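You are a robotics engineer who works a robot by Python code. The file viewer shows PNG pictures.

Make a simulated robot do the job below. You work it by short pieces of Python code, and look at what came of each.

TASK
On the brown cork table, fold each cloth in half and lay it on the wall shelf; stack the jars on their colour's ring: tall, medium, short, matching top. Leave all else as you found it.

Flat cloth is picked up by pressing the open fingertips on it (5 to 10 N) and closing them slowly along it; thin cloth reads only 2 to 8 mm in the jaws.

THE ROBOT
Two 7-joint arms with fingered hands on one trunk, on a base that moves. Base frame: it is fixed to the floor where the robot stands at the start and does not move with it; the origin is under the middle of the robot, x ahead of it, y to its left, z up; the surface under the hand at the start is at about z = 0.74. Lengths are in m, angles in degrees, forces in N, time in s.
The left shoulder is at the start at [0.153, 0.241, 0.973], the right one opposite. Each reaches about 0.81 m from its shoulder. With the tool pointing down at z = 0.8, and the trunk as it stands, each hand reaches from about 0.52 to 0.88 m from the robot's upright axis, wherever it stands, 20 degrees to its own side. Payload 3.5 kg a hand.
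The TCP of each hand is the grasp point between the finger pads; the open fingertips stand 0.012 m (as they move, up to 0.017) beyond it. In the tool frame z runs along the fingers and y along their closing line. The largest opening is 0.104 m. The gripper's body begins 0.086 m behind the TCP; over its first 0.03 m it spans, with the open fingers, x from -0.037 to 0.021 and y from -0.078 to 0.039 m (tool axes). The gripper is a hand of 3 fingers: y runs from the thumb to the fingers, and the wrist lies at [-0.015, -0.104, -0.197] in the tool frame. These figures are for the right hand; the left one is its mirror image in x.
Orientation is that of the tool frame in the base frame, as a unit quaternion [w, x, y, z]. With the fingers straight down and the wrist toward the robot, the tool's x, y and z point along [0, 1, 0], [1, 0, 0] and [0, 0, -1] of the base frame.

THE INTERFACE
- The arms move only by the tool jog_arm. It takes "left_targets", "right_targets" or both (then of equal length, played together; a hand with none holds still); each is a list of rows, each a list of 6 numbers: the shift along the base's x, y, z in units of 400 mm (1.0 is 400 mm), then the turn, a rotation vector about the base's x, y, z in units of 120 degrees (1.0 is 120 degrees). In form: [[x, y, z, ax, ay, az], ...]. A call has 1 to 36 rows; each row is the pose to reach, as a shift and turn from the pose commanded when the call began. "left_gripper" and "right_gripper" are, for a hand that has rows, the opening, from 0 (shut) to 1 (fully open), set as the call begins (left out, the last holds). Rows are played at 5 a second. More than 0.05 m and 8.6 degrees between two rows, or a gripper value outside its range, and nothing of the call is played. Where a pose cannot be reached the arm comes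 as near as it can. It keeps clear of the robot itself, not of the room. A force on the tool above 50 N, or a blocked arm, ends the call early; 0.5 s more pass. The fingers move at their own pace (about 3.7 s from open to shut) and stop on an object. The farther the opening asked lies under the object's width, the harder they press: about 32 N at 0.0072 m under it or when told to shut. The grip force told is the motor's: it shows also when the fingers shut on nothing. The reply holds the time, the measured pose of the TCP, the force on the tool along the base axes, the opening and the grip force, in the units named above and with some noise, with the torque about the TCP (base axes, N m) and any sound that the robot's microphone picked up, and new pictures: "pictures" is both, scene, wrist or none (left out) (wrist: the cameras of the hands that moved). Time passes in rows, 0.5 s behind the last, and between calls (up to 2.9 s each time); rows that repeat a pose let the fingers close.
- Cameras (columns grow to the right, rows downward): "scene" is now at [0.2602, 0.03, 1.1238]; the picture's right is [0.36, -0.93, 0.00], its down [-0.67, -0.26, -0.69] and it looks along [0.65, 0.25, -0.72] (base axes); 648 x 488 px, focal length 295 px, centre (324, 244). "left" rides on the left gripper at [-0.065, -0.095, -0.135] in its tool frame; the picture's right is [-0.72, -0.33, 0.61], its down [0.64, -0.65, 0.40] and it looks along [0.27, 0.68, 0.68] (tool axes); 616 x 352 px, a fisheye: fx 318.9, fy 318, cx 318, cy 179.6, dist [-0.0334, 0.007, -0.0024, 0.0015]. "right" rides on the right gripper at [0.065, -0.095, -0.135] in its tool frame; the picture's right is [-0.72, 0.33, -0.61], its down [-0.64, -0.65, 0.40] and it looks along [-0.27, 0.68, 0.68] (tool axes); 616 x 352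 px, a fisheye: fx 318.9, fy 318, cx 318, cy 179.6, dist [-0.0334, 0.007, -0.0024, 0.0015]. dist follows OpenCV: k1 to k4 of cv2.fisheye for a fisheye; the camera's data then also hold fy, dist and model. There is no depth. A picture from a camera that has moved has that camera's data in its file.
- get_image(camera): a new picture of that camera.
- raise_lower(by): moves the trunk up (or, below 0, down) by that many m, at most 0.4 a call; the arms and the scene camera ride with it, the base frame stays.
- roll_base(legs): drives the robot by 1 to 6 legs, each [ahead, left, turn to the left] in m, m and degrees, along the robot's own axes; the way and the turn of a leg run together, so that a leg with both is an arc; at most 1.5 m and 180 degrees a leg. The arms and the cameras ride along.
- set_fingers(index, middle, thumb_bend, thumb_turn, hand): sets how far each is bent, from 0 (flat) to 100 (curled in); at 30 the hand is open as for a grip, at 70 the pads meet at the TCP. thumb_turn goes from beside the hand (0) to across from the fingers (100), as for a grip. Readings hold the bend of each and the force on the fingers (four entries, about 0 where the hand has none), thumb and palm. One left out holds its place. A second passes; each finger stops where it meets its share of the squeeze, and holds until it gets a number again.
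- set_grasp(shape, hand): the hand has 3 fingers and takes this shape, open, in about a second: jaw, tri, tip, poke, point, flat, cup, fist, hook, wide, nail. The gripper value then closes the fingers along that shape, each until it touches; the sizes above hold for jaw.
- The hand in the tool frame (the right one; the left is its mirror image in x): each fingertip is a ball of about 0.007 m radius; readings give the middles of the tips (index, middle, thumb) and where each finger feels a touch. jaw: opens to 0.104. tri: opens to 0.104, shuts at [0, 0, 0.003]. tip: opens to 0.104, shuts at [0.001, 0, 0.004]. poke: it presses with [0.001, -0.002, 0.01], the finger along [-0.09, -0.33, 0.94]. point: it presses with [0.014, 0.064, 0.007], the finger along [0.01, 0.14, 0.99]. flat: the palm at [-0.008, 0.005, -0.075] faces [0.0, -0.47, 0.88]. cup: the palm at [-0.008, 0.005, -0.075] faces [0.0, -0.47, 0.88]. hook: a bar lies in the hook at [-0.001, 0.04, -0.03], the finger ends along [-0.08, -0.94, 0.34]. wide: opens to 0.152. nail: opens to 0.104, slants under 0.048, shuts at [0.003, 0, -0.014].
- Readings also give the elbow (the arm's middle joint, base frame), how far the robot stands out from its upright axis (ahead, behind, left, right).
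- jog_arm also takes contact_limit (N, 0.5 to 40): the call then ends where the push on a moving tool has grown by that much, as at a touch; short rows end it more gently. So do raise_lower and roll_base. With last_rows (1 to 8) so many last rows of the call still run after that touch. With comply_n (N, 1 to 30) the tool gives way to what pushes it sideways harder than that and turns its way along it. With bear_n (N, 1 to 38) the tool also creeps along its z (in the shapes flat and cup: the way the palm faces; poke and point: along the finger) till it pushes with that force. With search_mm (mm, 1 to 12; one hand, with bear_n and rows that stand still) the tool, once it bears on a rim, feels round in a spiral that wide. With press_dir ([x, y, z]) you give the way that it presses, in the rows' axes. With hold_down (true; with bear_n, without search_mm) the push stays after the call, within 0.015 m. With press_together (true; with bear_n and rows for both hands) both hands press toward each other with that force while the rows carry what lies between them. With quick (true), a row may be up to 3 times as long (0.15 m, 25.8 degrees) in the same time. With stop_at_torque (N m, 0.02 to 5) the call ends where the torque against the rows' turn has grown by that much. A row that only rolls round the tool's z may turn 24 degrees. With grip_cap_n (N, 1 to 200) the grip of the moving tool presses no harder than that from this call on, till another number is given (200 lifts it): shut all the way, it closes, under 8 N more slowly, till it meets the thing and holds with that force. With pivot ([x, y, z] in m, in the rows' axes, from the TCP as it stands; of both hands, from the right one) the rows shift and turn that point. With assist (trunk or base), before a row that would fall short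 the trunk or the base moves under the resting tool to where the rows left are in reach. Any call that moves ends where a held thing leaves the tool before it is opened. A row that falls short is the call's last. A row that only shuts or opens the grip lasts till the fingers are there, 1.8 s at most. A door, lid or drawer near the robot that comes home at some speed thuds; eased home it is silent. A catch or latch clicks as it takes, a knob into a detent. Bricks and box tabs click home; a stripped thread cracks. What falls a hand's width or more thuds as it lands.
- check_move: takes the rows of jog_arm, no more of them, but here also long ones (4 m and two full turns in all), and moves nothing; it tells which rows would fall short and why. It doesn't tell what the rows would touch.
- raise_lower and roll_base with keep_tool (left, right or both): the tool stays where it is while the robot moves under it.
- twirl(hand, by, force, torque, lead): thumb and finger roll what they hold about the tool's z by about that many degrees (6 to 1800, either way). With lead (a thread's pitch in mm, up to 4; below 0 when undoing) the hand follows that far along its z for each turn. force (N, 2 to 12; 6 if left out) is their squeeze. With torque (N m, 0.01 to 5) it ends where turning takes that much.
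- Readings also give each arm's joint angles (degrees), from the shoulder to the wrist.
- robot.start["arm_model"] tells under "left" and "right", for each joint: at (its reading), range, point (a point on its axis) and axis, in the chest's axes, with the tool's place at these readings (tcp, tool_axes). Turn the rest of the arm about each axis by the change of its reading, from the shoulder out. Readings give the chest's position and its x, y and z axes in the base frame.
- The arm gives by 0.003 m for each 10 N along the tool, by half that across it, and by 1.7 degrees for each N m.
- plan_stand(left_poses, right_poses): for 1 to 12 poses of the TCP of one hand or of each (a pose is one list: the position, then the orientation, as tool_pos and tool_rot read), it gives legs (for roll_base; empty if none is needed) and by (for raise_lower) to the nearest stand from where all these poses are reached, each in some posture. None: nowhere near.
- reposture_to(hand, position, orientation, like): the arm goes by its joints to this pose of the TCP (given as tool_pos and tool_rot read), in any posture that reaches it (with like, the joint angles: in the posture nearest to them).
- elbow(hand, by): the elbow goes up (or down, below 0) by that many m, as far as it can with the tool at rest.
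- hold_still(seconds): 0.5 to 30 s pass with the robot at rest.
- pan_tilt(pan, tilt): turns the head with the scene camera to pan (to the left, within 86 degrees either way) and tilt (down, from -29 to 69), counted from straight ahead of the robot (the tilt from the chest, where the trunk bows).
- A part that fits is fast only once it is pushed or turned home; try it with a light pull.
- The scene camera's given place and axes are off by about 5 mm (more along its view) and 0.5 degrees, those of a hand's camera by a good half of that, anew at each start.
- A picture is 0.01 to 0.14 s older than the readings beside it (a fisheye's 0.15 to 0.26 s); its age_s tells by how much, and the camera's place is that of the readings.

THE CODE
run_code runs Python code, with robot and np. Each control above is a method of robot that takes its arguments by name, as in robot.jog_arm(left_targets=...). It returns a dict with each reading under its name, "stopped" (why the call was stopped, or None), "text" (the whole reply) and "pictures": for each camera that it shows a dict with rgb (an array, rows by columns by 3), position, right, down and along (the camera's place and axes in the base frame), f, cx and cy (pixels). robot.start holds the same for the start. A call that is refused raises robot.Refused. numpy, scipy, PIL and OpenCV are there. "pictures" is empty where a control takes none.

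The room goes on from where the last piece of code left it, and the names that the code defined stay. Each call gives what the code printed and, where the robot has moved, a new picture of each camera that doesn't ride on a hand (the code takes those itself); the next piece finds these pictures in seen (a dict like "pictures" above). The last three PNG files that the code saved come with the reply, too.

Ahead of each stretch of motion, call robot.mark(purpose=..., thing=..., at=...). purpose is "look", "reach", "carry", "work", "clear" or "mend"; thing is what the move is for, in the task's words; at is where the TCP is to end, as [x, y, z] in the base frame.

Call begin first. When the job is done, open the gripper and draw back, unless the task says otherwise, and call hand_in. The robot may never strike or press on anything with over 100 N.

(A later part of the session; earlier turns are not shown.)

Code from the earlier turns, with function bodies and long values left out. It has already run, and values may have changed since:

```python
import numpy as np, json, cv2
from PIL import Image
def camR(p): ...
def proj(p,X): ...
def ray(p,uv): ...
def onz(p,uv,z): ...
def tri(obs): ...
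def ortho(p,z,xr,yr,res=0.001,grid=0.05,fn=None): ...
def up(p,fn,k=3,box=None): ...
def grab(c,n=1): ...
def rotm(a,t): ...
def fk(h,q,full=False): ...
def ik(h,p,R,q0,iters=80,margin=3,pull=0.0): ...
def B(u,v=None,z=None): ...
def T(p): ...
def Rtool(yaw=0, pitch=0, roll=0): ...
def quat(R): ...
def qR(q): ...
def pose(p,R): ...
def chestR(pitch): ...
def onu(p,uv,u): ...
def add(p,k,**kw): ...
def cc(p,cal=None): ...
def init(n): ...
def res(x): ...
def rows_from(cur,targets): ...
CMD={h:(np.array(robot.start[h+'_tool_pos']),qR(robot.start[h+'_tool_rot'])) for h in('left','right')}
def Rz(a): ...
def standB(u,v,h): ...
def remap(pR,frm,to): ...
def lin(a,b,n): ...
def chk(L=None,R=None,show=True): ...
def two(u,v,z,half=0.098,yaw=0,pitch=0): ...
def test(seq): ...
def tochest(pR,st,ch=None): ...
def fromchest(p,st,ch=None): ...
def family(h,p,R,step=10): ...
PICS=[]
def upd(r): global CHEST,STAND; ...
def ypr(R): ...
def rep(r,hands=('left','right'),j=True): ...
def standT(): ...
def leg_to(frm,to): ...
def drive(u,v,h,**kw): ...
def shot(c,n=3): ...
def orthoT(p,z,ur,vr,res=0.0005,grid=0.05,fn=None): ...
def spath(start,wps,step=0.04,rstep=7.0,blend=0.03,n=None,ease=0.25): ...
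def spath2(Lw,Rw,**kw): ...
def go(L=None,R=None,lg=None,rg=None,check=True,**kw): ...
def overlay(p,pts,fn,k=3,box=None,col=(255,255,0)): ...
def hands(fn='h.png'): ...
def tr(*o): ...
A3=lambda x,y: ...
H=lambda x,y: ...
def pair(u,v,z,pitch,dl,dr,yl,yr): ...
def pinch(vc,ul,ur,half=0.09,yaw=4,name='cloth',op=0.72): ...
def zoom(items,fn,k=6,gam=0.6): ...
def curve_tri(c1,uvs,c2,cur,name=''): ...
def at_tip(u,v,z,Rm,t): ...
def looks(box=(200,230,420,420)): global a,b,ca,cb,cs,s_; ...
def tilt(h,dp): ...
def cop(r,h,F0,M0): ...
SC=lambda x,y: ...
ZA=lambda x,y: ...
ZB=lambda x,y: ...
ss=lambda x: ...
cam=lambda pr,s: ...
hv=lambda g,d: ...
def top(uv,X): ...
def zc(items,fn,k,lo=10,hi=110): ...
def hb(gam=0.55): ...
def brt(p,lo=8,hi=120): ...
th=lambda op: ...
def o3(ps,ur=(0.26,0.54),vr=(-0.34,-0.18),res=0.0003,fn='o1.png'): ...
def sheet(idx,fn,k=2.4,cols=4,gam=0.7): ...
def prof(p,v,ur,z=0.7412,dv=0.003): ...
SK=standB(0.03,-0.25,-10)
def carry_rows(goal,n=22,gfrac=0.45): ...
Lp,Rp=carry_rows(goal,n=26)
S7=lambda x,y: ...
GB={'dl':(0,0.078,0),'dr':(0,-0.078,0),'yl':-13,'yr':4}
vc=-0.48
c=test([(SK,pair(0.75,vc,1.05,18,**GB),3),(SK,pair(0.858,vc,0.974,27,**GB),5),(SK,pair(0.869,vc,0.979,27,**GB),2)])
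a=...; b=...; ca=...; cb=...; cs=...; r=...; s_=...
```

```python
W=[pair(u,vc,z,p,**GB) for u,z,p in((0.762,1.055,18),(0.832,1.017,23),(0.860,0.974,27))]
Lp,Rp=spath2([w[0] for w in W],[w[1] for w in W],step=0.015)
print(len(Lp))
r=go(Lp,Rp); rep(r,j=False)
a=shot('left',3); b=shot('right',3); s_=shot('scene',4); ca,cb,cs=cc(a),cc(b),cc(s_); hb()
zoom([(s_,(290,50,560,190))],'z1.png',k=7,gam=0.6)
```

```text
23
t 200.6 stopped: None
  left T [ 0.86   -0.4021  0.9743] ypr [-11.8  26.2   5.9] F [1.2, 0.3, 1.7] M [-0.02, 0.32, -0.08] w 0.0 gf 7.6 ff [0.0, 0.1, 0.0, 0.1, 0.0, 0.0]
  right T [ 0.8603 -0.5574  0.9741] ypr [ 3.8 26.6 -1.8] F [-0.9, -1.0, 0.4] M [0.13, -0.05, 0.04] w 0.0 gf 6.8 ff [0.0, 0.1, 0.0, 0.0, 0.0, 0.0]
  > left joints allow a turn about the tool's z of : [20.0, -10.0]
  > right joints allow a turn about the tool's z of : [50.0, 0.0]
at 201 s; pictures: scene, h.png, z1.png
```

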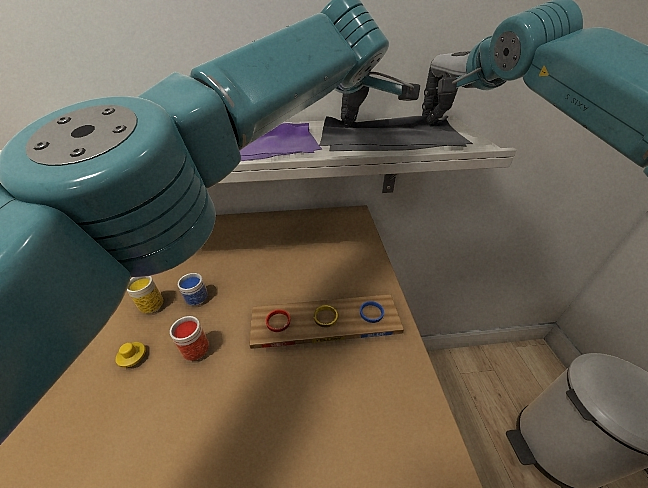

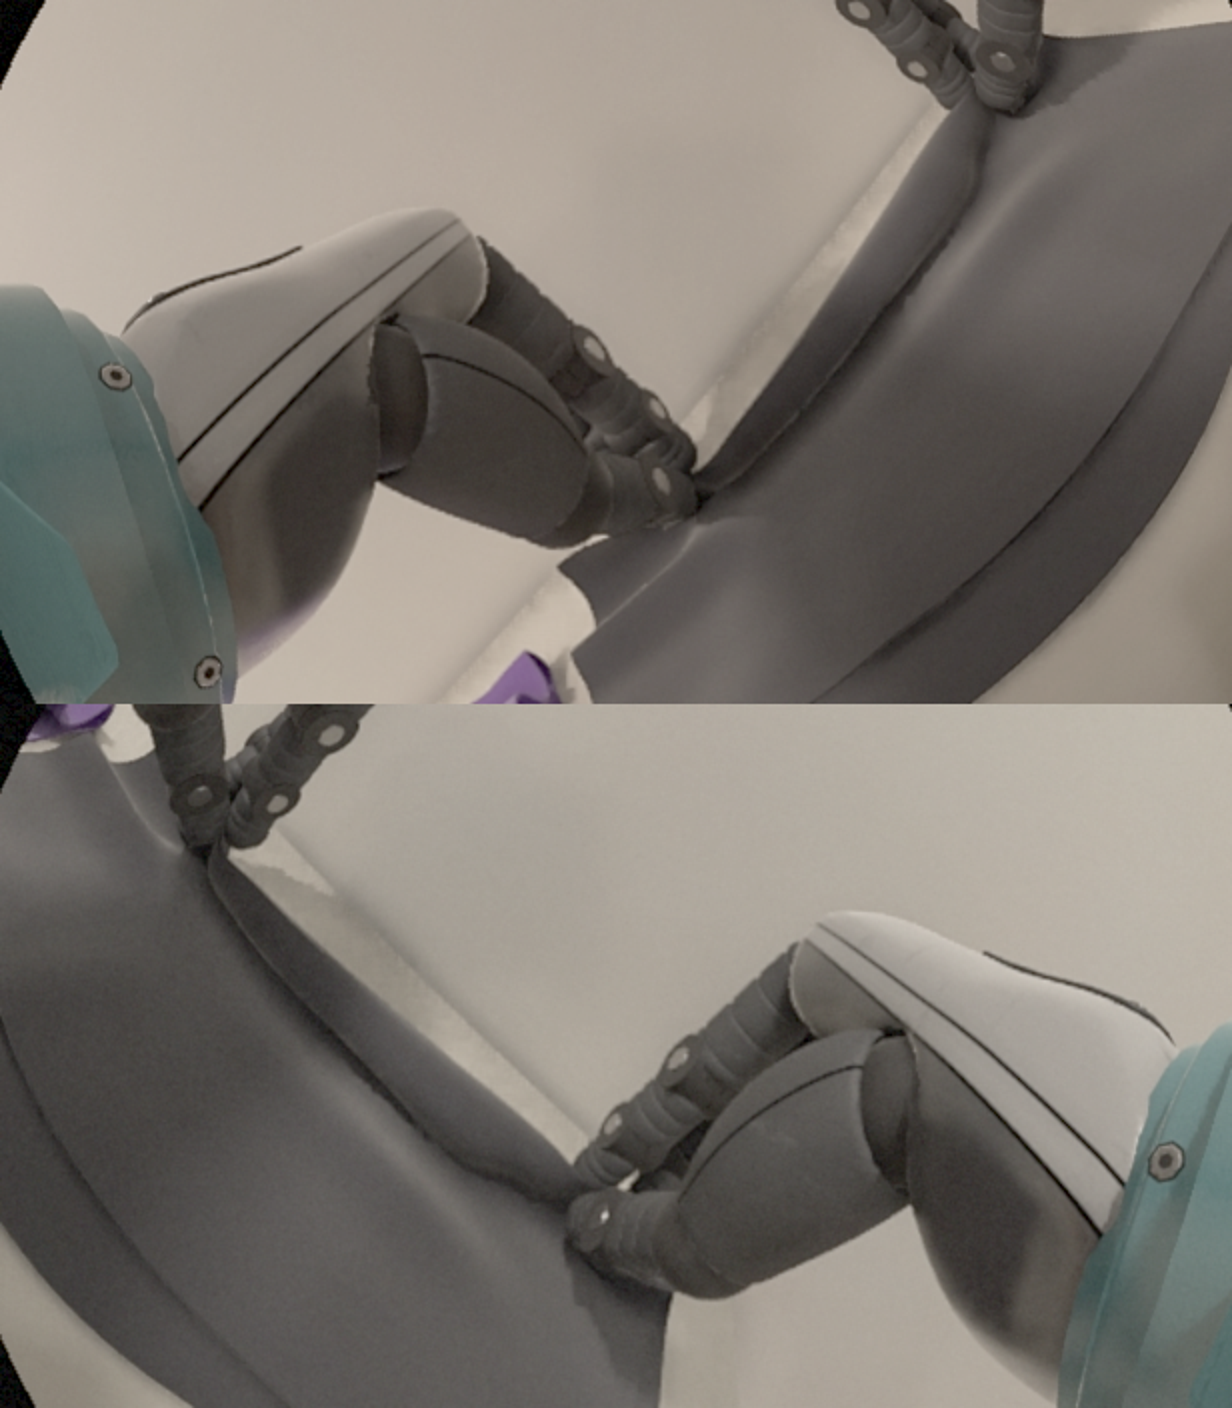

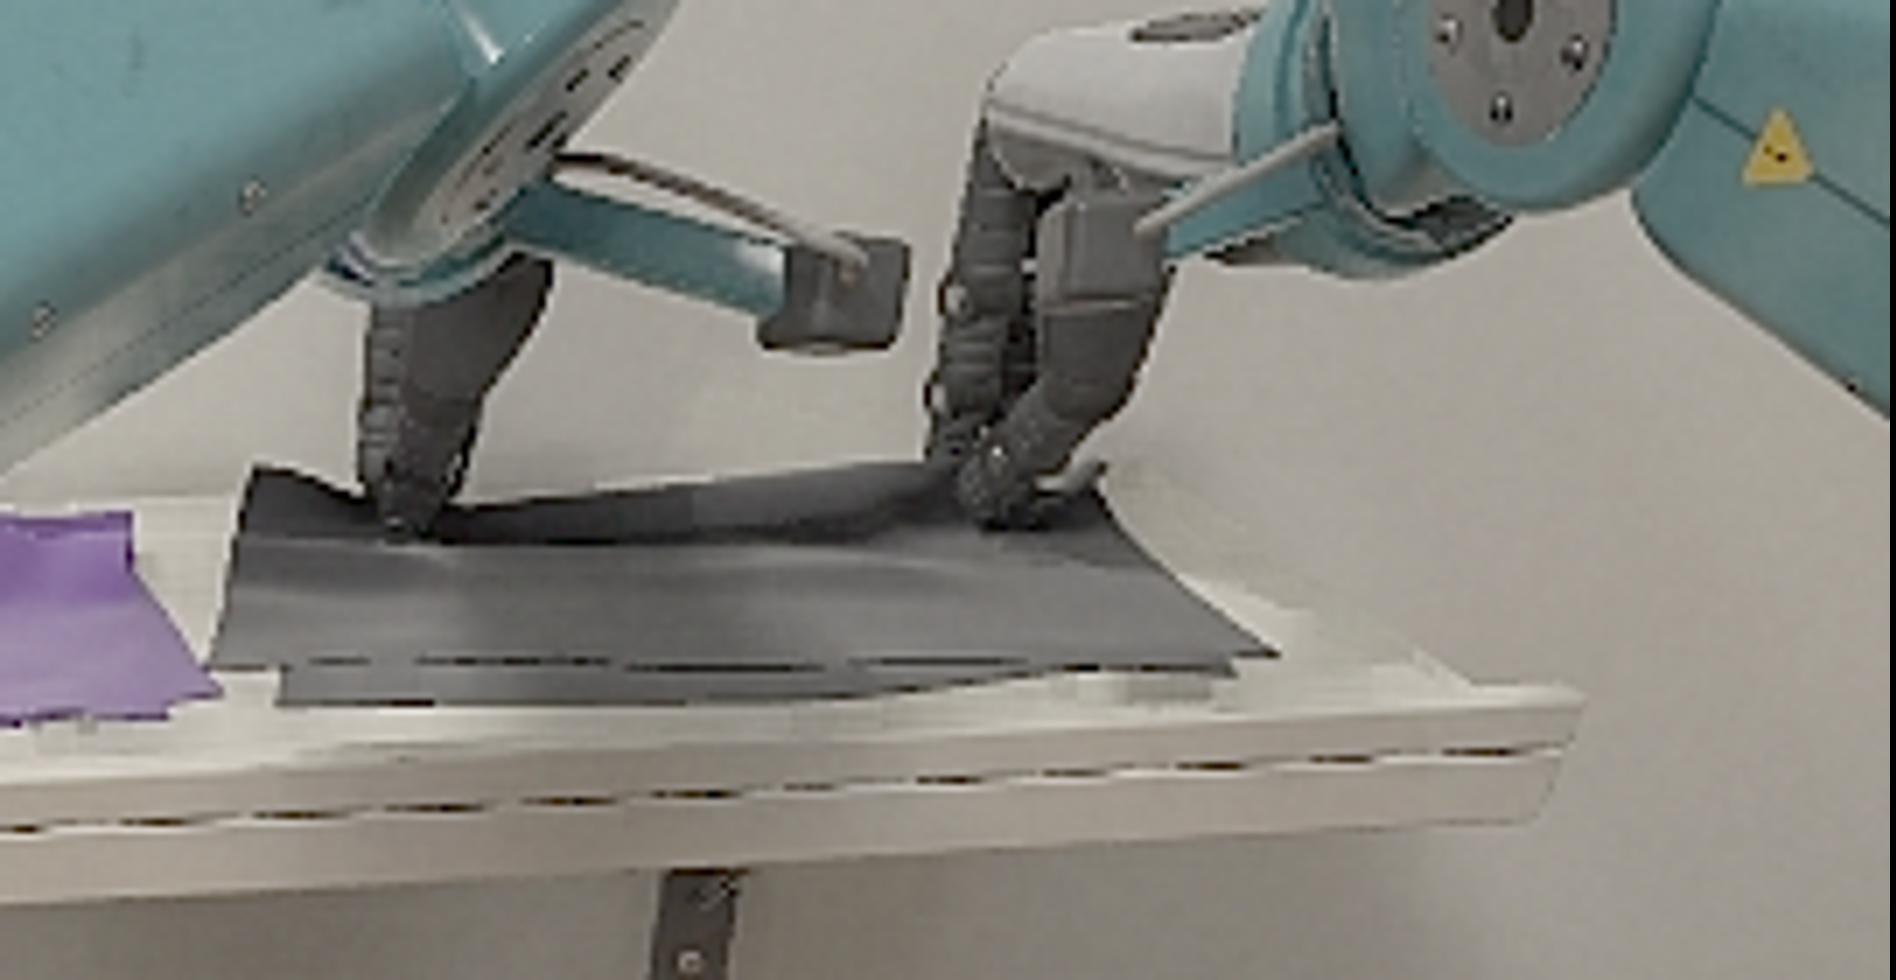

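```python
robot.mark(purpose='clear',thing='black cloth',at=[float(x) for x in B(0.68,vc,1.03)])
w=pair(0.868,vc,0.980,27,**GB)
r=go(lin(CMD['left'],w[0],6),lin(CMD['right'],w[1],6),lg=0.25,rg=0.25); rep(r,j=False)
W=[pair(u,vc,z,p,**GB) for u,z,p in((0.85,1.028,25),(0.72,1.035,14))]
Lp,Rp=spath2([w[0] for w in W],[w[1] for w in W],step=0.03)
r=go(Lp,Rp); rep(r,j=False)
a=shot('left',3); b=shot('right',3); s_=shot('scene',4); ca,cb,cs=cc(a),cc(b),cc(s_); hb()
zoom([(s_,(290,50,560,190))],'z1.png',k=7,gam=0.6)
```

```text
t 202.3 stopped: None
  left T [ 0.8666 -0.4009  0.9796] ypr [-11.6  26.7   5.8] F [1.5, 0.7, 1.3] M [0.01, 0.31, -0.08] w 0.0252 gf 0.0 ff [0.0, 0.0, 0.0, 0.0, 0.0, 0.0]
  right T [ 0.868  -0.5588  0.9799] ypr [ 3.2 27.1 -1.9] F [-0.6, -0.9, -0.7] M [0.15, -0.15, -0.02] w 0.0248 gf 0.0 ff [0.0, 0.1, 0.0, 0.0, 0.0, 0.0]
  > left joints allow a turn about the tool's z of : [10.0, 0.0]
  > right joints allow a turn about the tool's z of : [40.0, 0.0]
Traceback (most recent call last):
  File "code104", line 7, in <module>
    r=go(Lp,Rp); rep(r,j=False)
  File "code11", line 60, in go
    if 'would fall short' in c['text']: raise RuntimeError(c['text'])
                                        ^^^^^^^^^^^^^^^^^^^^^^^^^^^^^
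RuntimeError: left hand would fall short: row 1, 2 (row 1: the arm is stretched; short by 0.008 m and 0.0 degrees; another posture of the arm reaches the last pose; with assist the robot looks for a place from which the rows are in reach)
left fingertips at the last pose, as now bent (base frame): [[0.815, -0.232, 1.036], [0.814, -0.215, 1.036], [0.775, -0.226, 1.027]]
right fingertips at the last pose, as now bent (base frame): [[0.846, -0.366, 1.036], [0.851, -0.382, 1.036], [0.81, -0.383, 1.027]]
at 202 s; pictures: scene
```

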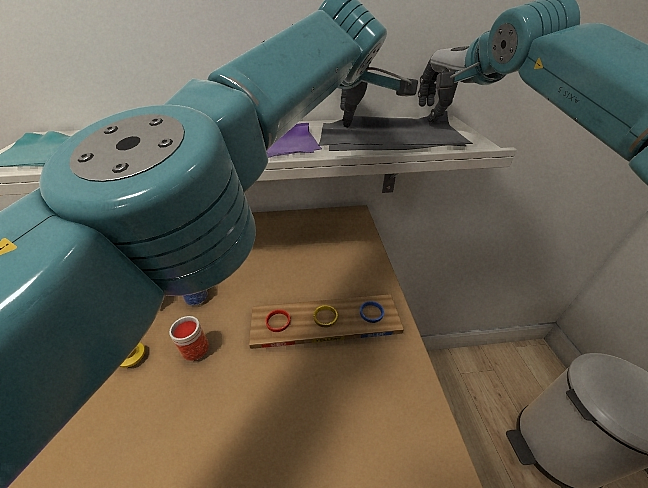

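```python
W0=[pair(u,vc,z,p,**GB) for u,z,p in((0.853,0.992,27.5),(0.835,1.012,26))]
W=[pair(u,vc,z,p,**GB) for u,z,p in((0.81,1.028,23),(0.72,1.035,14))]
Lp=[w[0] for w in W0]+spath(W0[-1][0],[w[0] for w in W],step=0.028,ease=0); Rp=[w[1] for w in W0]+spath(W0[-1][1],[w[1] for w in W],n=len(Lp)-2,ease=0)
c=chk(Lp,Rp)
if 'every row' in c['text'] or 'row 1 ' in c['text'] or 'row 1,' not in c['text']:
    r=go(Lp,Rp,check=False); rep(r,j=False)
    a=shot('left',3); b=shot('right',3); s_=shot('scene',4); ca,cb,cs=cc(a),cc(b),cc(s_); hb()
    zoom([(s_,(290,50,560,190))],'z1.png',k=7,gam=0.6)
```

```text
every row is in reach
t 204.3 stopped: None
  left T [ 0.7218 -0.4028  1.0351] ypr [-12.5  13.7   3.3] F [0.6, 0.5, 0.8] M [0.0, 0.17, -0.04] w 0.0252 gf 0.0 ff [0.0, 0.0, 0.1, 0.1, 0.0, 0.0]
  right T [ 0.7202 -0.5578  1.0349] ypr [ 4.2 14.3 -0.8] F [0.3, -0.2, -0.3] M [0.06, 0.01, -0.02] w 0.0248 gf 0.1 ff [0.0, 0.0, 0.1, 0.0, 0.0, 0.1]
  > left joints allow a turn about the tool's z of : [70.0, -40.0]
  > right joints allow a turn about the tool's z of : [90.0, -10.0]
at 204 s; pictures: scene, h.png, z1.png
```

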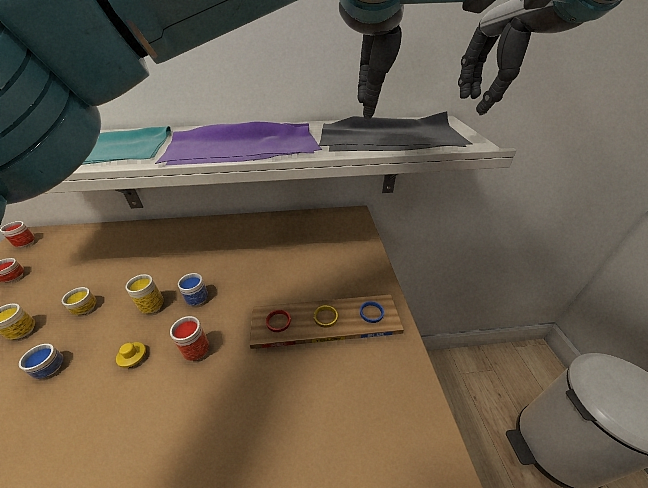

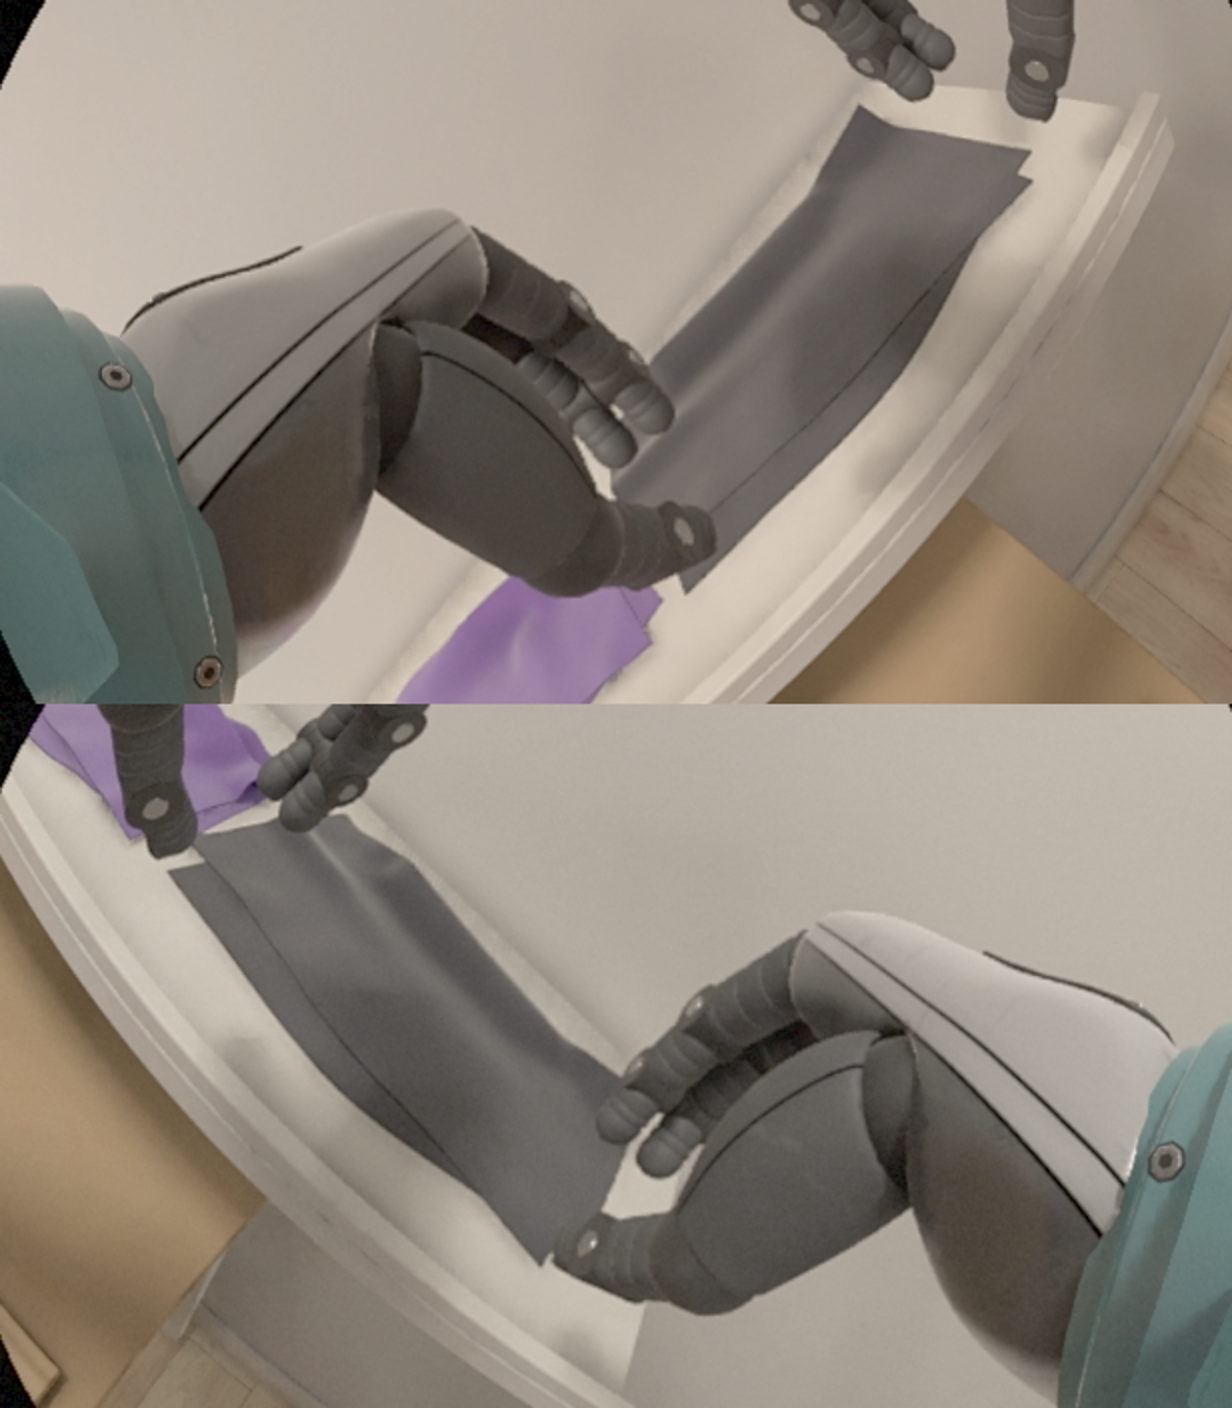

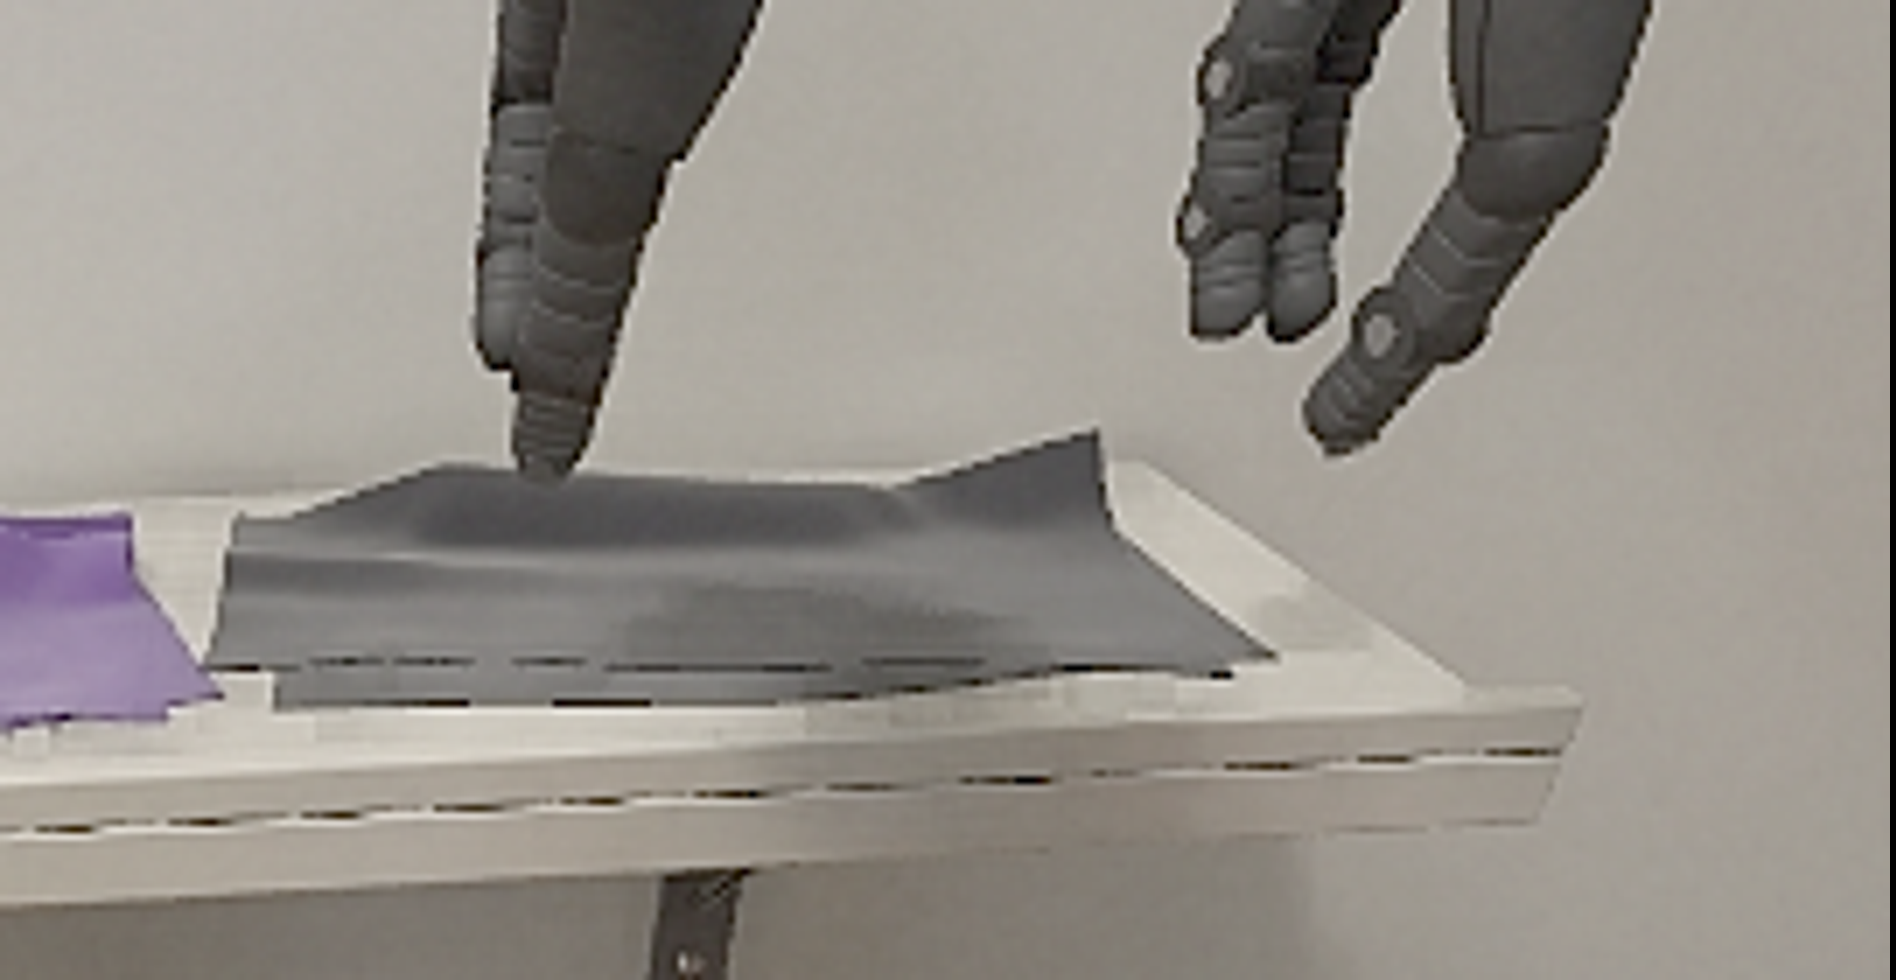

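```python
S7=lambda x,y:(290+x/7,50+y/7)
for nm,o in (('NL',[(cs,S7(203,668))]),('FL',[(cs,S7(274,708)),(ca,(343,298)),(cb,(84,84))]),
             ('NR',[(cs,S7(1279,657)),(ca,(516,75.5))]),('FR',[(cs,S7(1235,677)),(ca,(516.5,90.5)),(cb,(270.5,281.5))]),('foldL',[(cs,S7(232,515)),(cb,(172.5,55))]),('foldR',[(cs,S7(1099,430)),(ca,(430,52))]),('bump',[(cs,S7(440,465)),(cb,(207,80))])):
    print(nm,end=' ')
    if len(o)>1: tr(*o)
    else: print(T(onz(o[0][0],np.array(o[0][1]),0.952)))
```

```text
NL [ 0.7842 -0.3359  0.952 ]
FL [ 0.7599 -0.3495  0.9514] [array([-0.6, -0.1]), array([ 3.1, -1.3]), array([-0.5, -2.1])]
NR [ 0.7625 -0.5988  0.9507] [array([-0.8,  0.1]), array([ 0.8, -1. ])]
FR [ 0.7526 -0.5835  0.9498] [array([-0.5,  0.4]), array([ 1.7, -1.6]), array([-0.6, -2. ])]
foldL [ 0.8899 -0.3544  0.9536] [array([0.2, 0.4]), array([ 0.2, -0.7])]
foldR [ 0.8655 -0.5914  0.9758] [array([-0.7, -0.1]), array([ 0.9, -0.7])]
bump [ 0.8815 -0.4119  0.9675] [array([0.2, 0.5]), array([ 0.2, -0.8])]
at 204 s; pictures: none, as the robot has not moved
```

```python
JAR={'Rt':(0.5464,-0.1273,0.799),'Rm':(0.8513,0.3017,0.7825),'Rs':(0.7417,0.2558,0.770),'Yt':(0.6408,-0.0325,0.799),'Ym':(0.6129,0.1573,0.7836),'Ys':(0.6518,0.0822,0.769),'Bt':(0.6052,0.2682,0.798),'Bm':(0.6497,-0.1061,0.7834),'Bs':(0.544,0.0774,0.769)}
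TOP={'Rk':(0.68,0.26,0.755),'Yk':(0.545,-0.035,0.755),'Bk':(0.545,0.19,0.755)}
RING={'R':(0.578,-0.2498,0.762),'Y':(0.5788,-0.326,0.762),'B':(0.5783,-0.4006,0.762)}
def views(X,cams=('left','right'),margin=30):
    out=[]
    for i,p in enumerate(PICS):
        if p['cam'] not in cams: continue
        c=cc(p); uv=proj(c,B(*X)); h,w=p['rgb'].shape[:2]
        if margin<uv[0]<w-margin and margin<uv[1]<h-margin: out.append((float(np.linalg.norm(c['position']-B(*X))),i,uv))
    return sorted(out,key=lambda x:x[0])
def rectify(p,X,half=0.045,n=360):
    """a virtual pinhole view centred on X, upright"""
    c=cc(p); d=B(*X)-c['position']; D=np.linalg.norm(d); z=d/D; x=np.cross(z,[0,0,1.]); x/=np.linalg.norm(x); y=np.cross(z,x)
    g=np.linspace(-half,half,n); P=B(*X)+g[None,:,None]*x+g[:,None,None]*y
    uv=proj(c,P).astype(np.float32); im=cv2.remap(p['rgb'],uv[...,0],uv[...,1],cv2.INTER_CUBIC)
    return im,np.degrees(np.arcsin(-z[2])),D
def gallery(X,idx,fn,half=0.045,n=380,cols=5,gam=0.65):
    ims=[]
    for i in idx:
        im,el,D=rectify(PICS[i],X,half,n); im=(255*(im/255.)**gam).astype(np.uint8).copy()
        cv2.putText(im,f"{i} {PICS[i]['cam'][0]} el{el:.0f} d{D:.2f}",(4,16),0,0.5,(255,255,255),1); ims.append(im)
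    while len(ims)%cols: ims.append(np.zeros_like(ims[0]))
    Image.fromarray(np.vstack([np.hstack(ims[i:i+cols]) for i in range(0,len(ims),cols)])).save(fn)
def pick(X,k=15,cams=('left','right')):
    seenp=[];out=[]
    for D,i,uv in views(X,cams):
        pos=PICS[i]['position']
        if all(np.linalg.norm(pos-q)>0.02 for q in seenp): seenp.append(pos); out.append(i)
    return out[:k]
X=(0.5464,-0.1273,0.772); gallery(X,pick(X),'g1.png')
X=TOP['Yk']; gallery(X,pick(X),'g2.png',half=0.035)
X=RING['Y']; gallery(X,pick(X),'g3.png',half=0.035)
```

```text
at 204 s; pictures: g1.png, g2.png, g3.png
```

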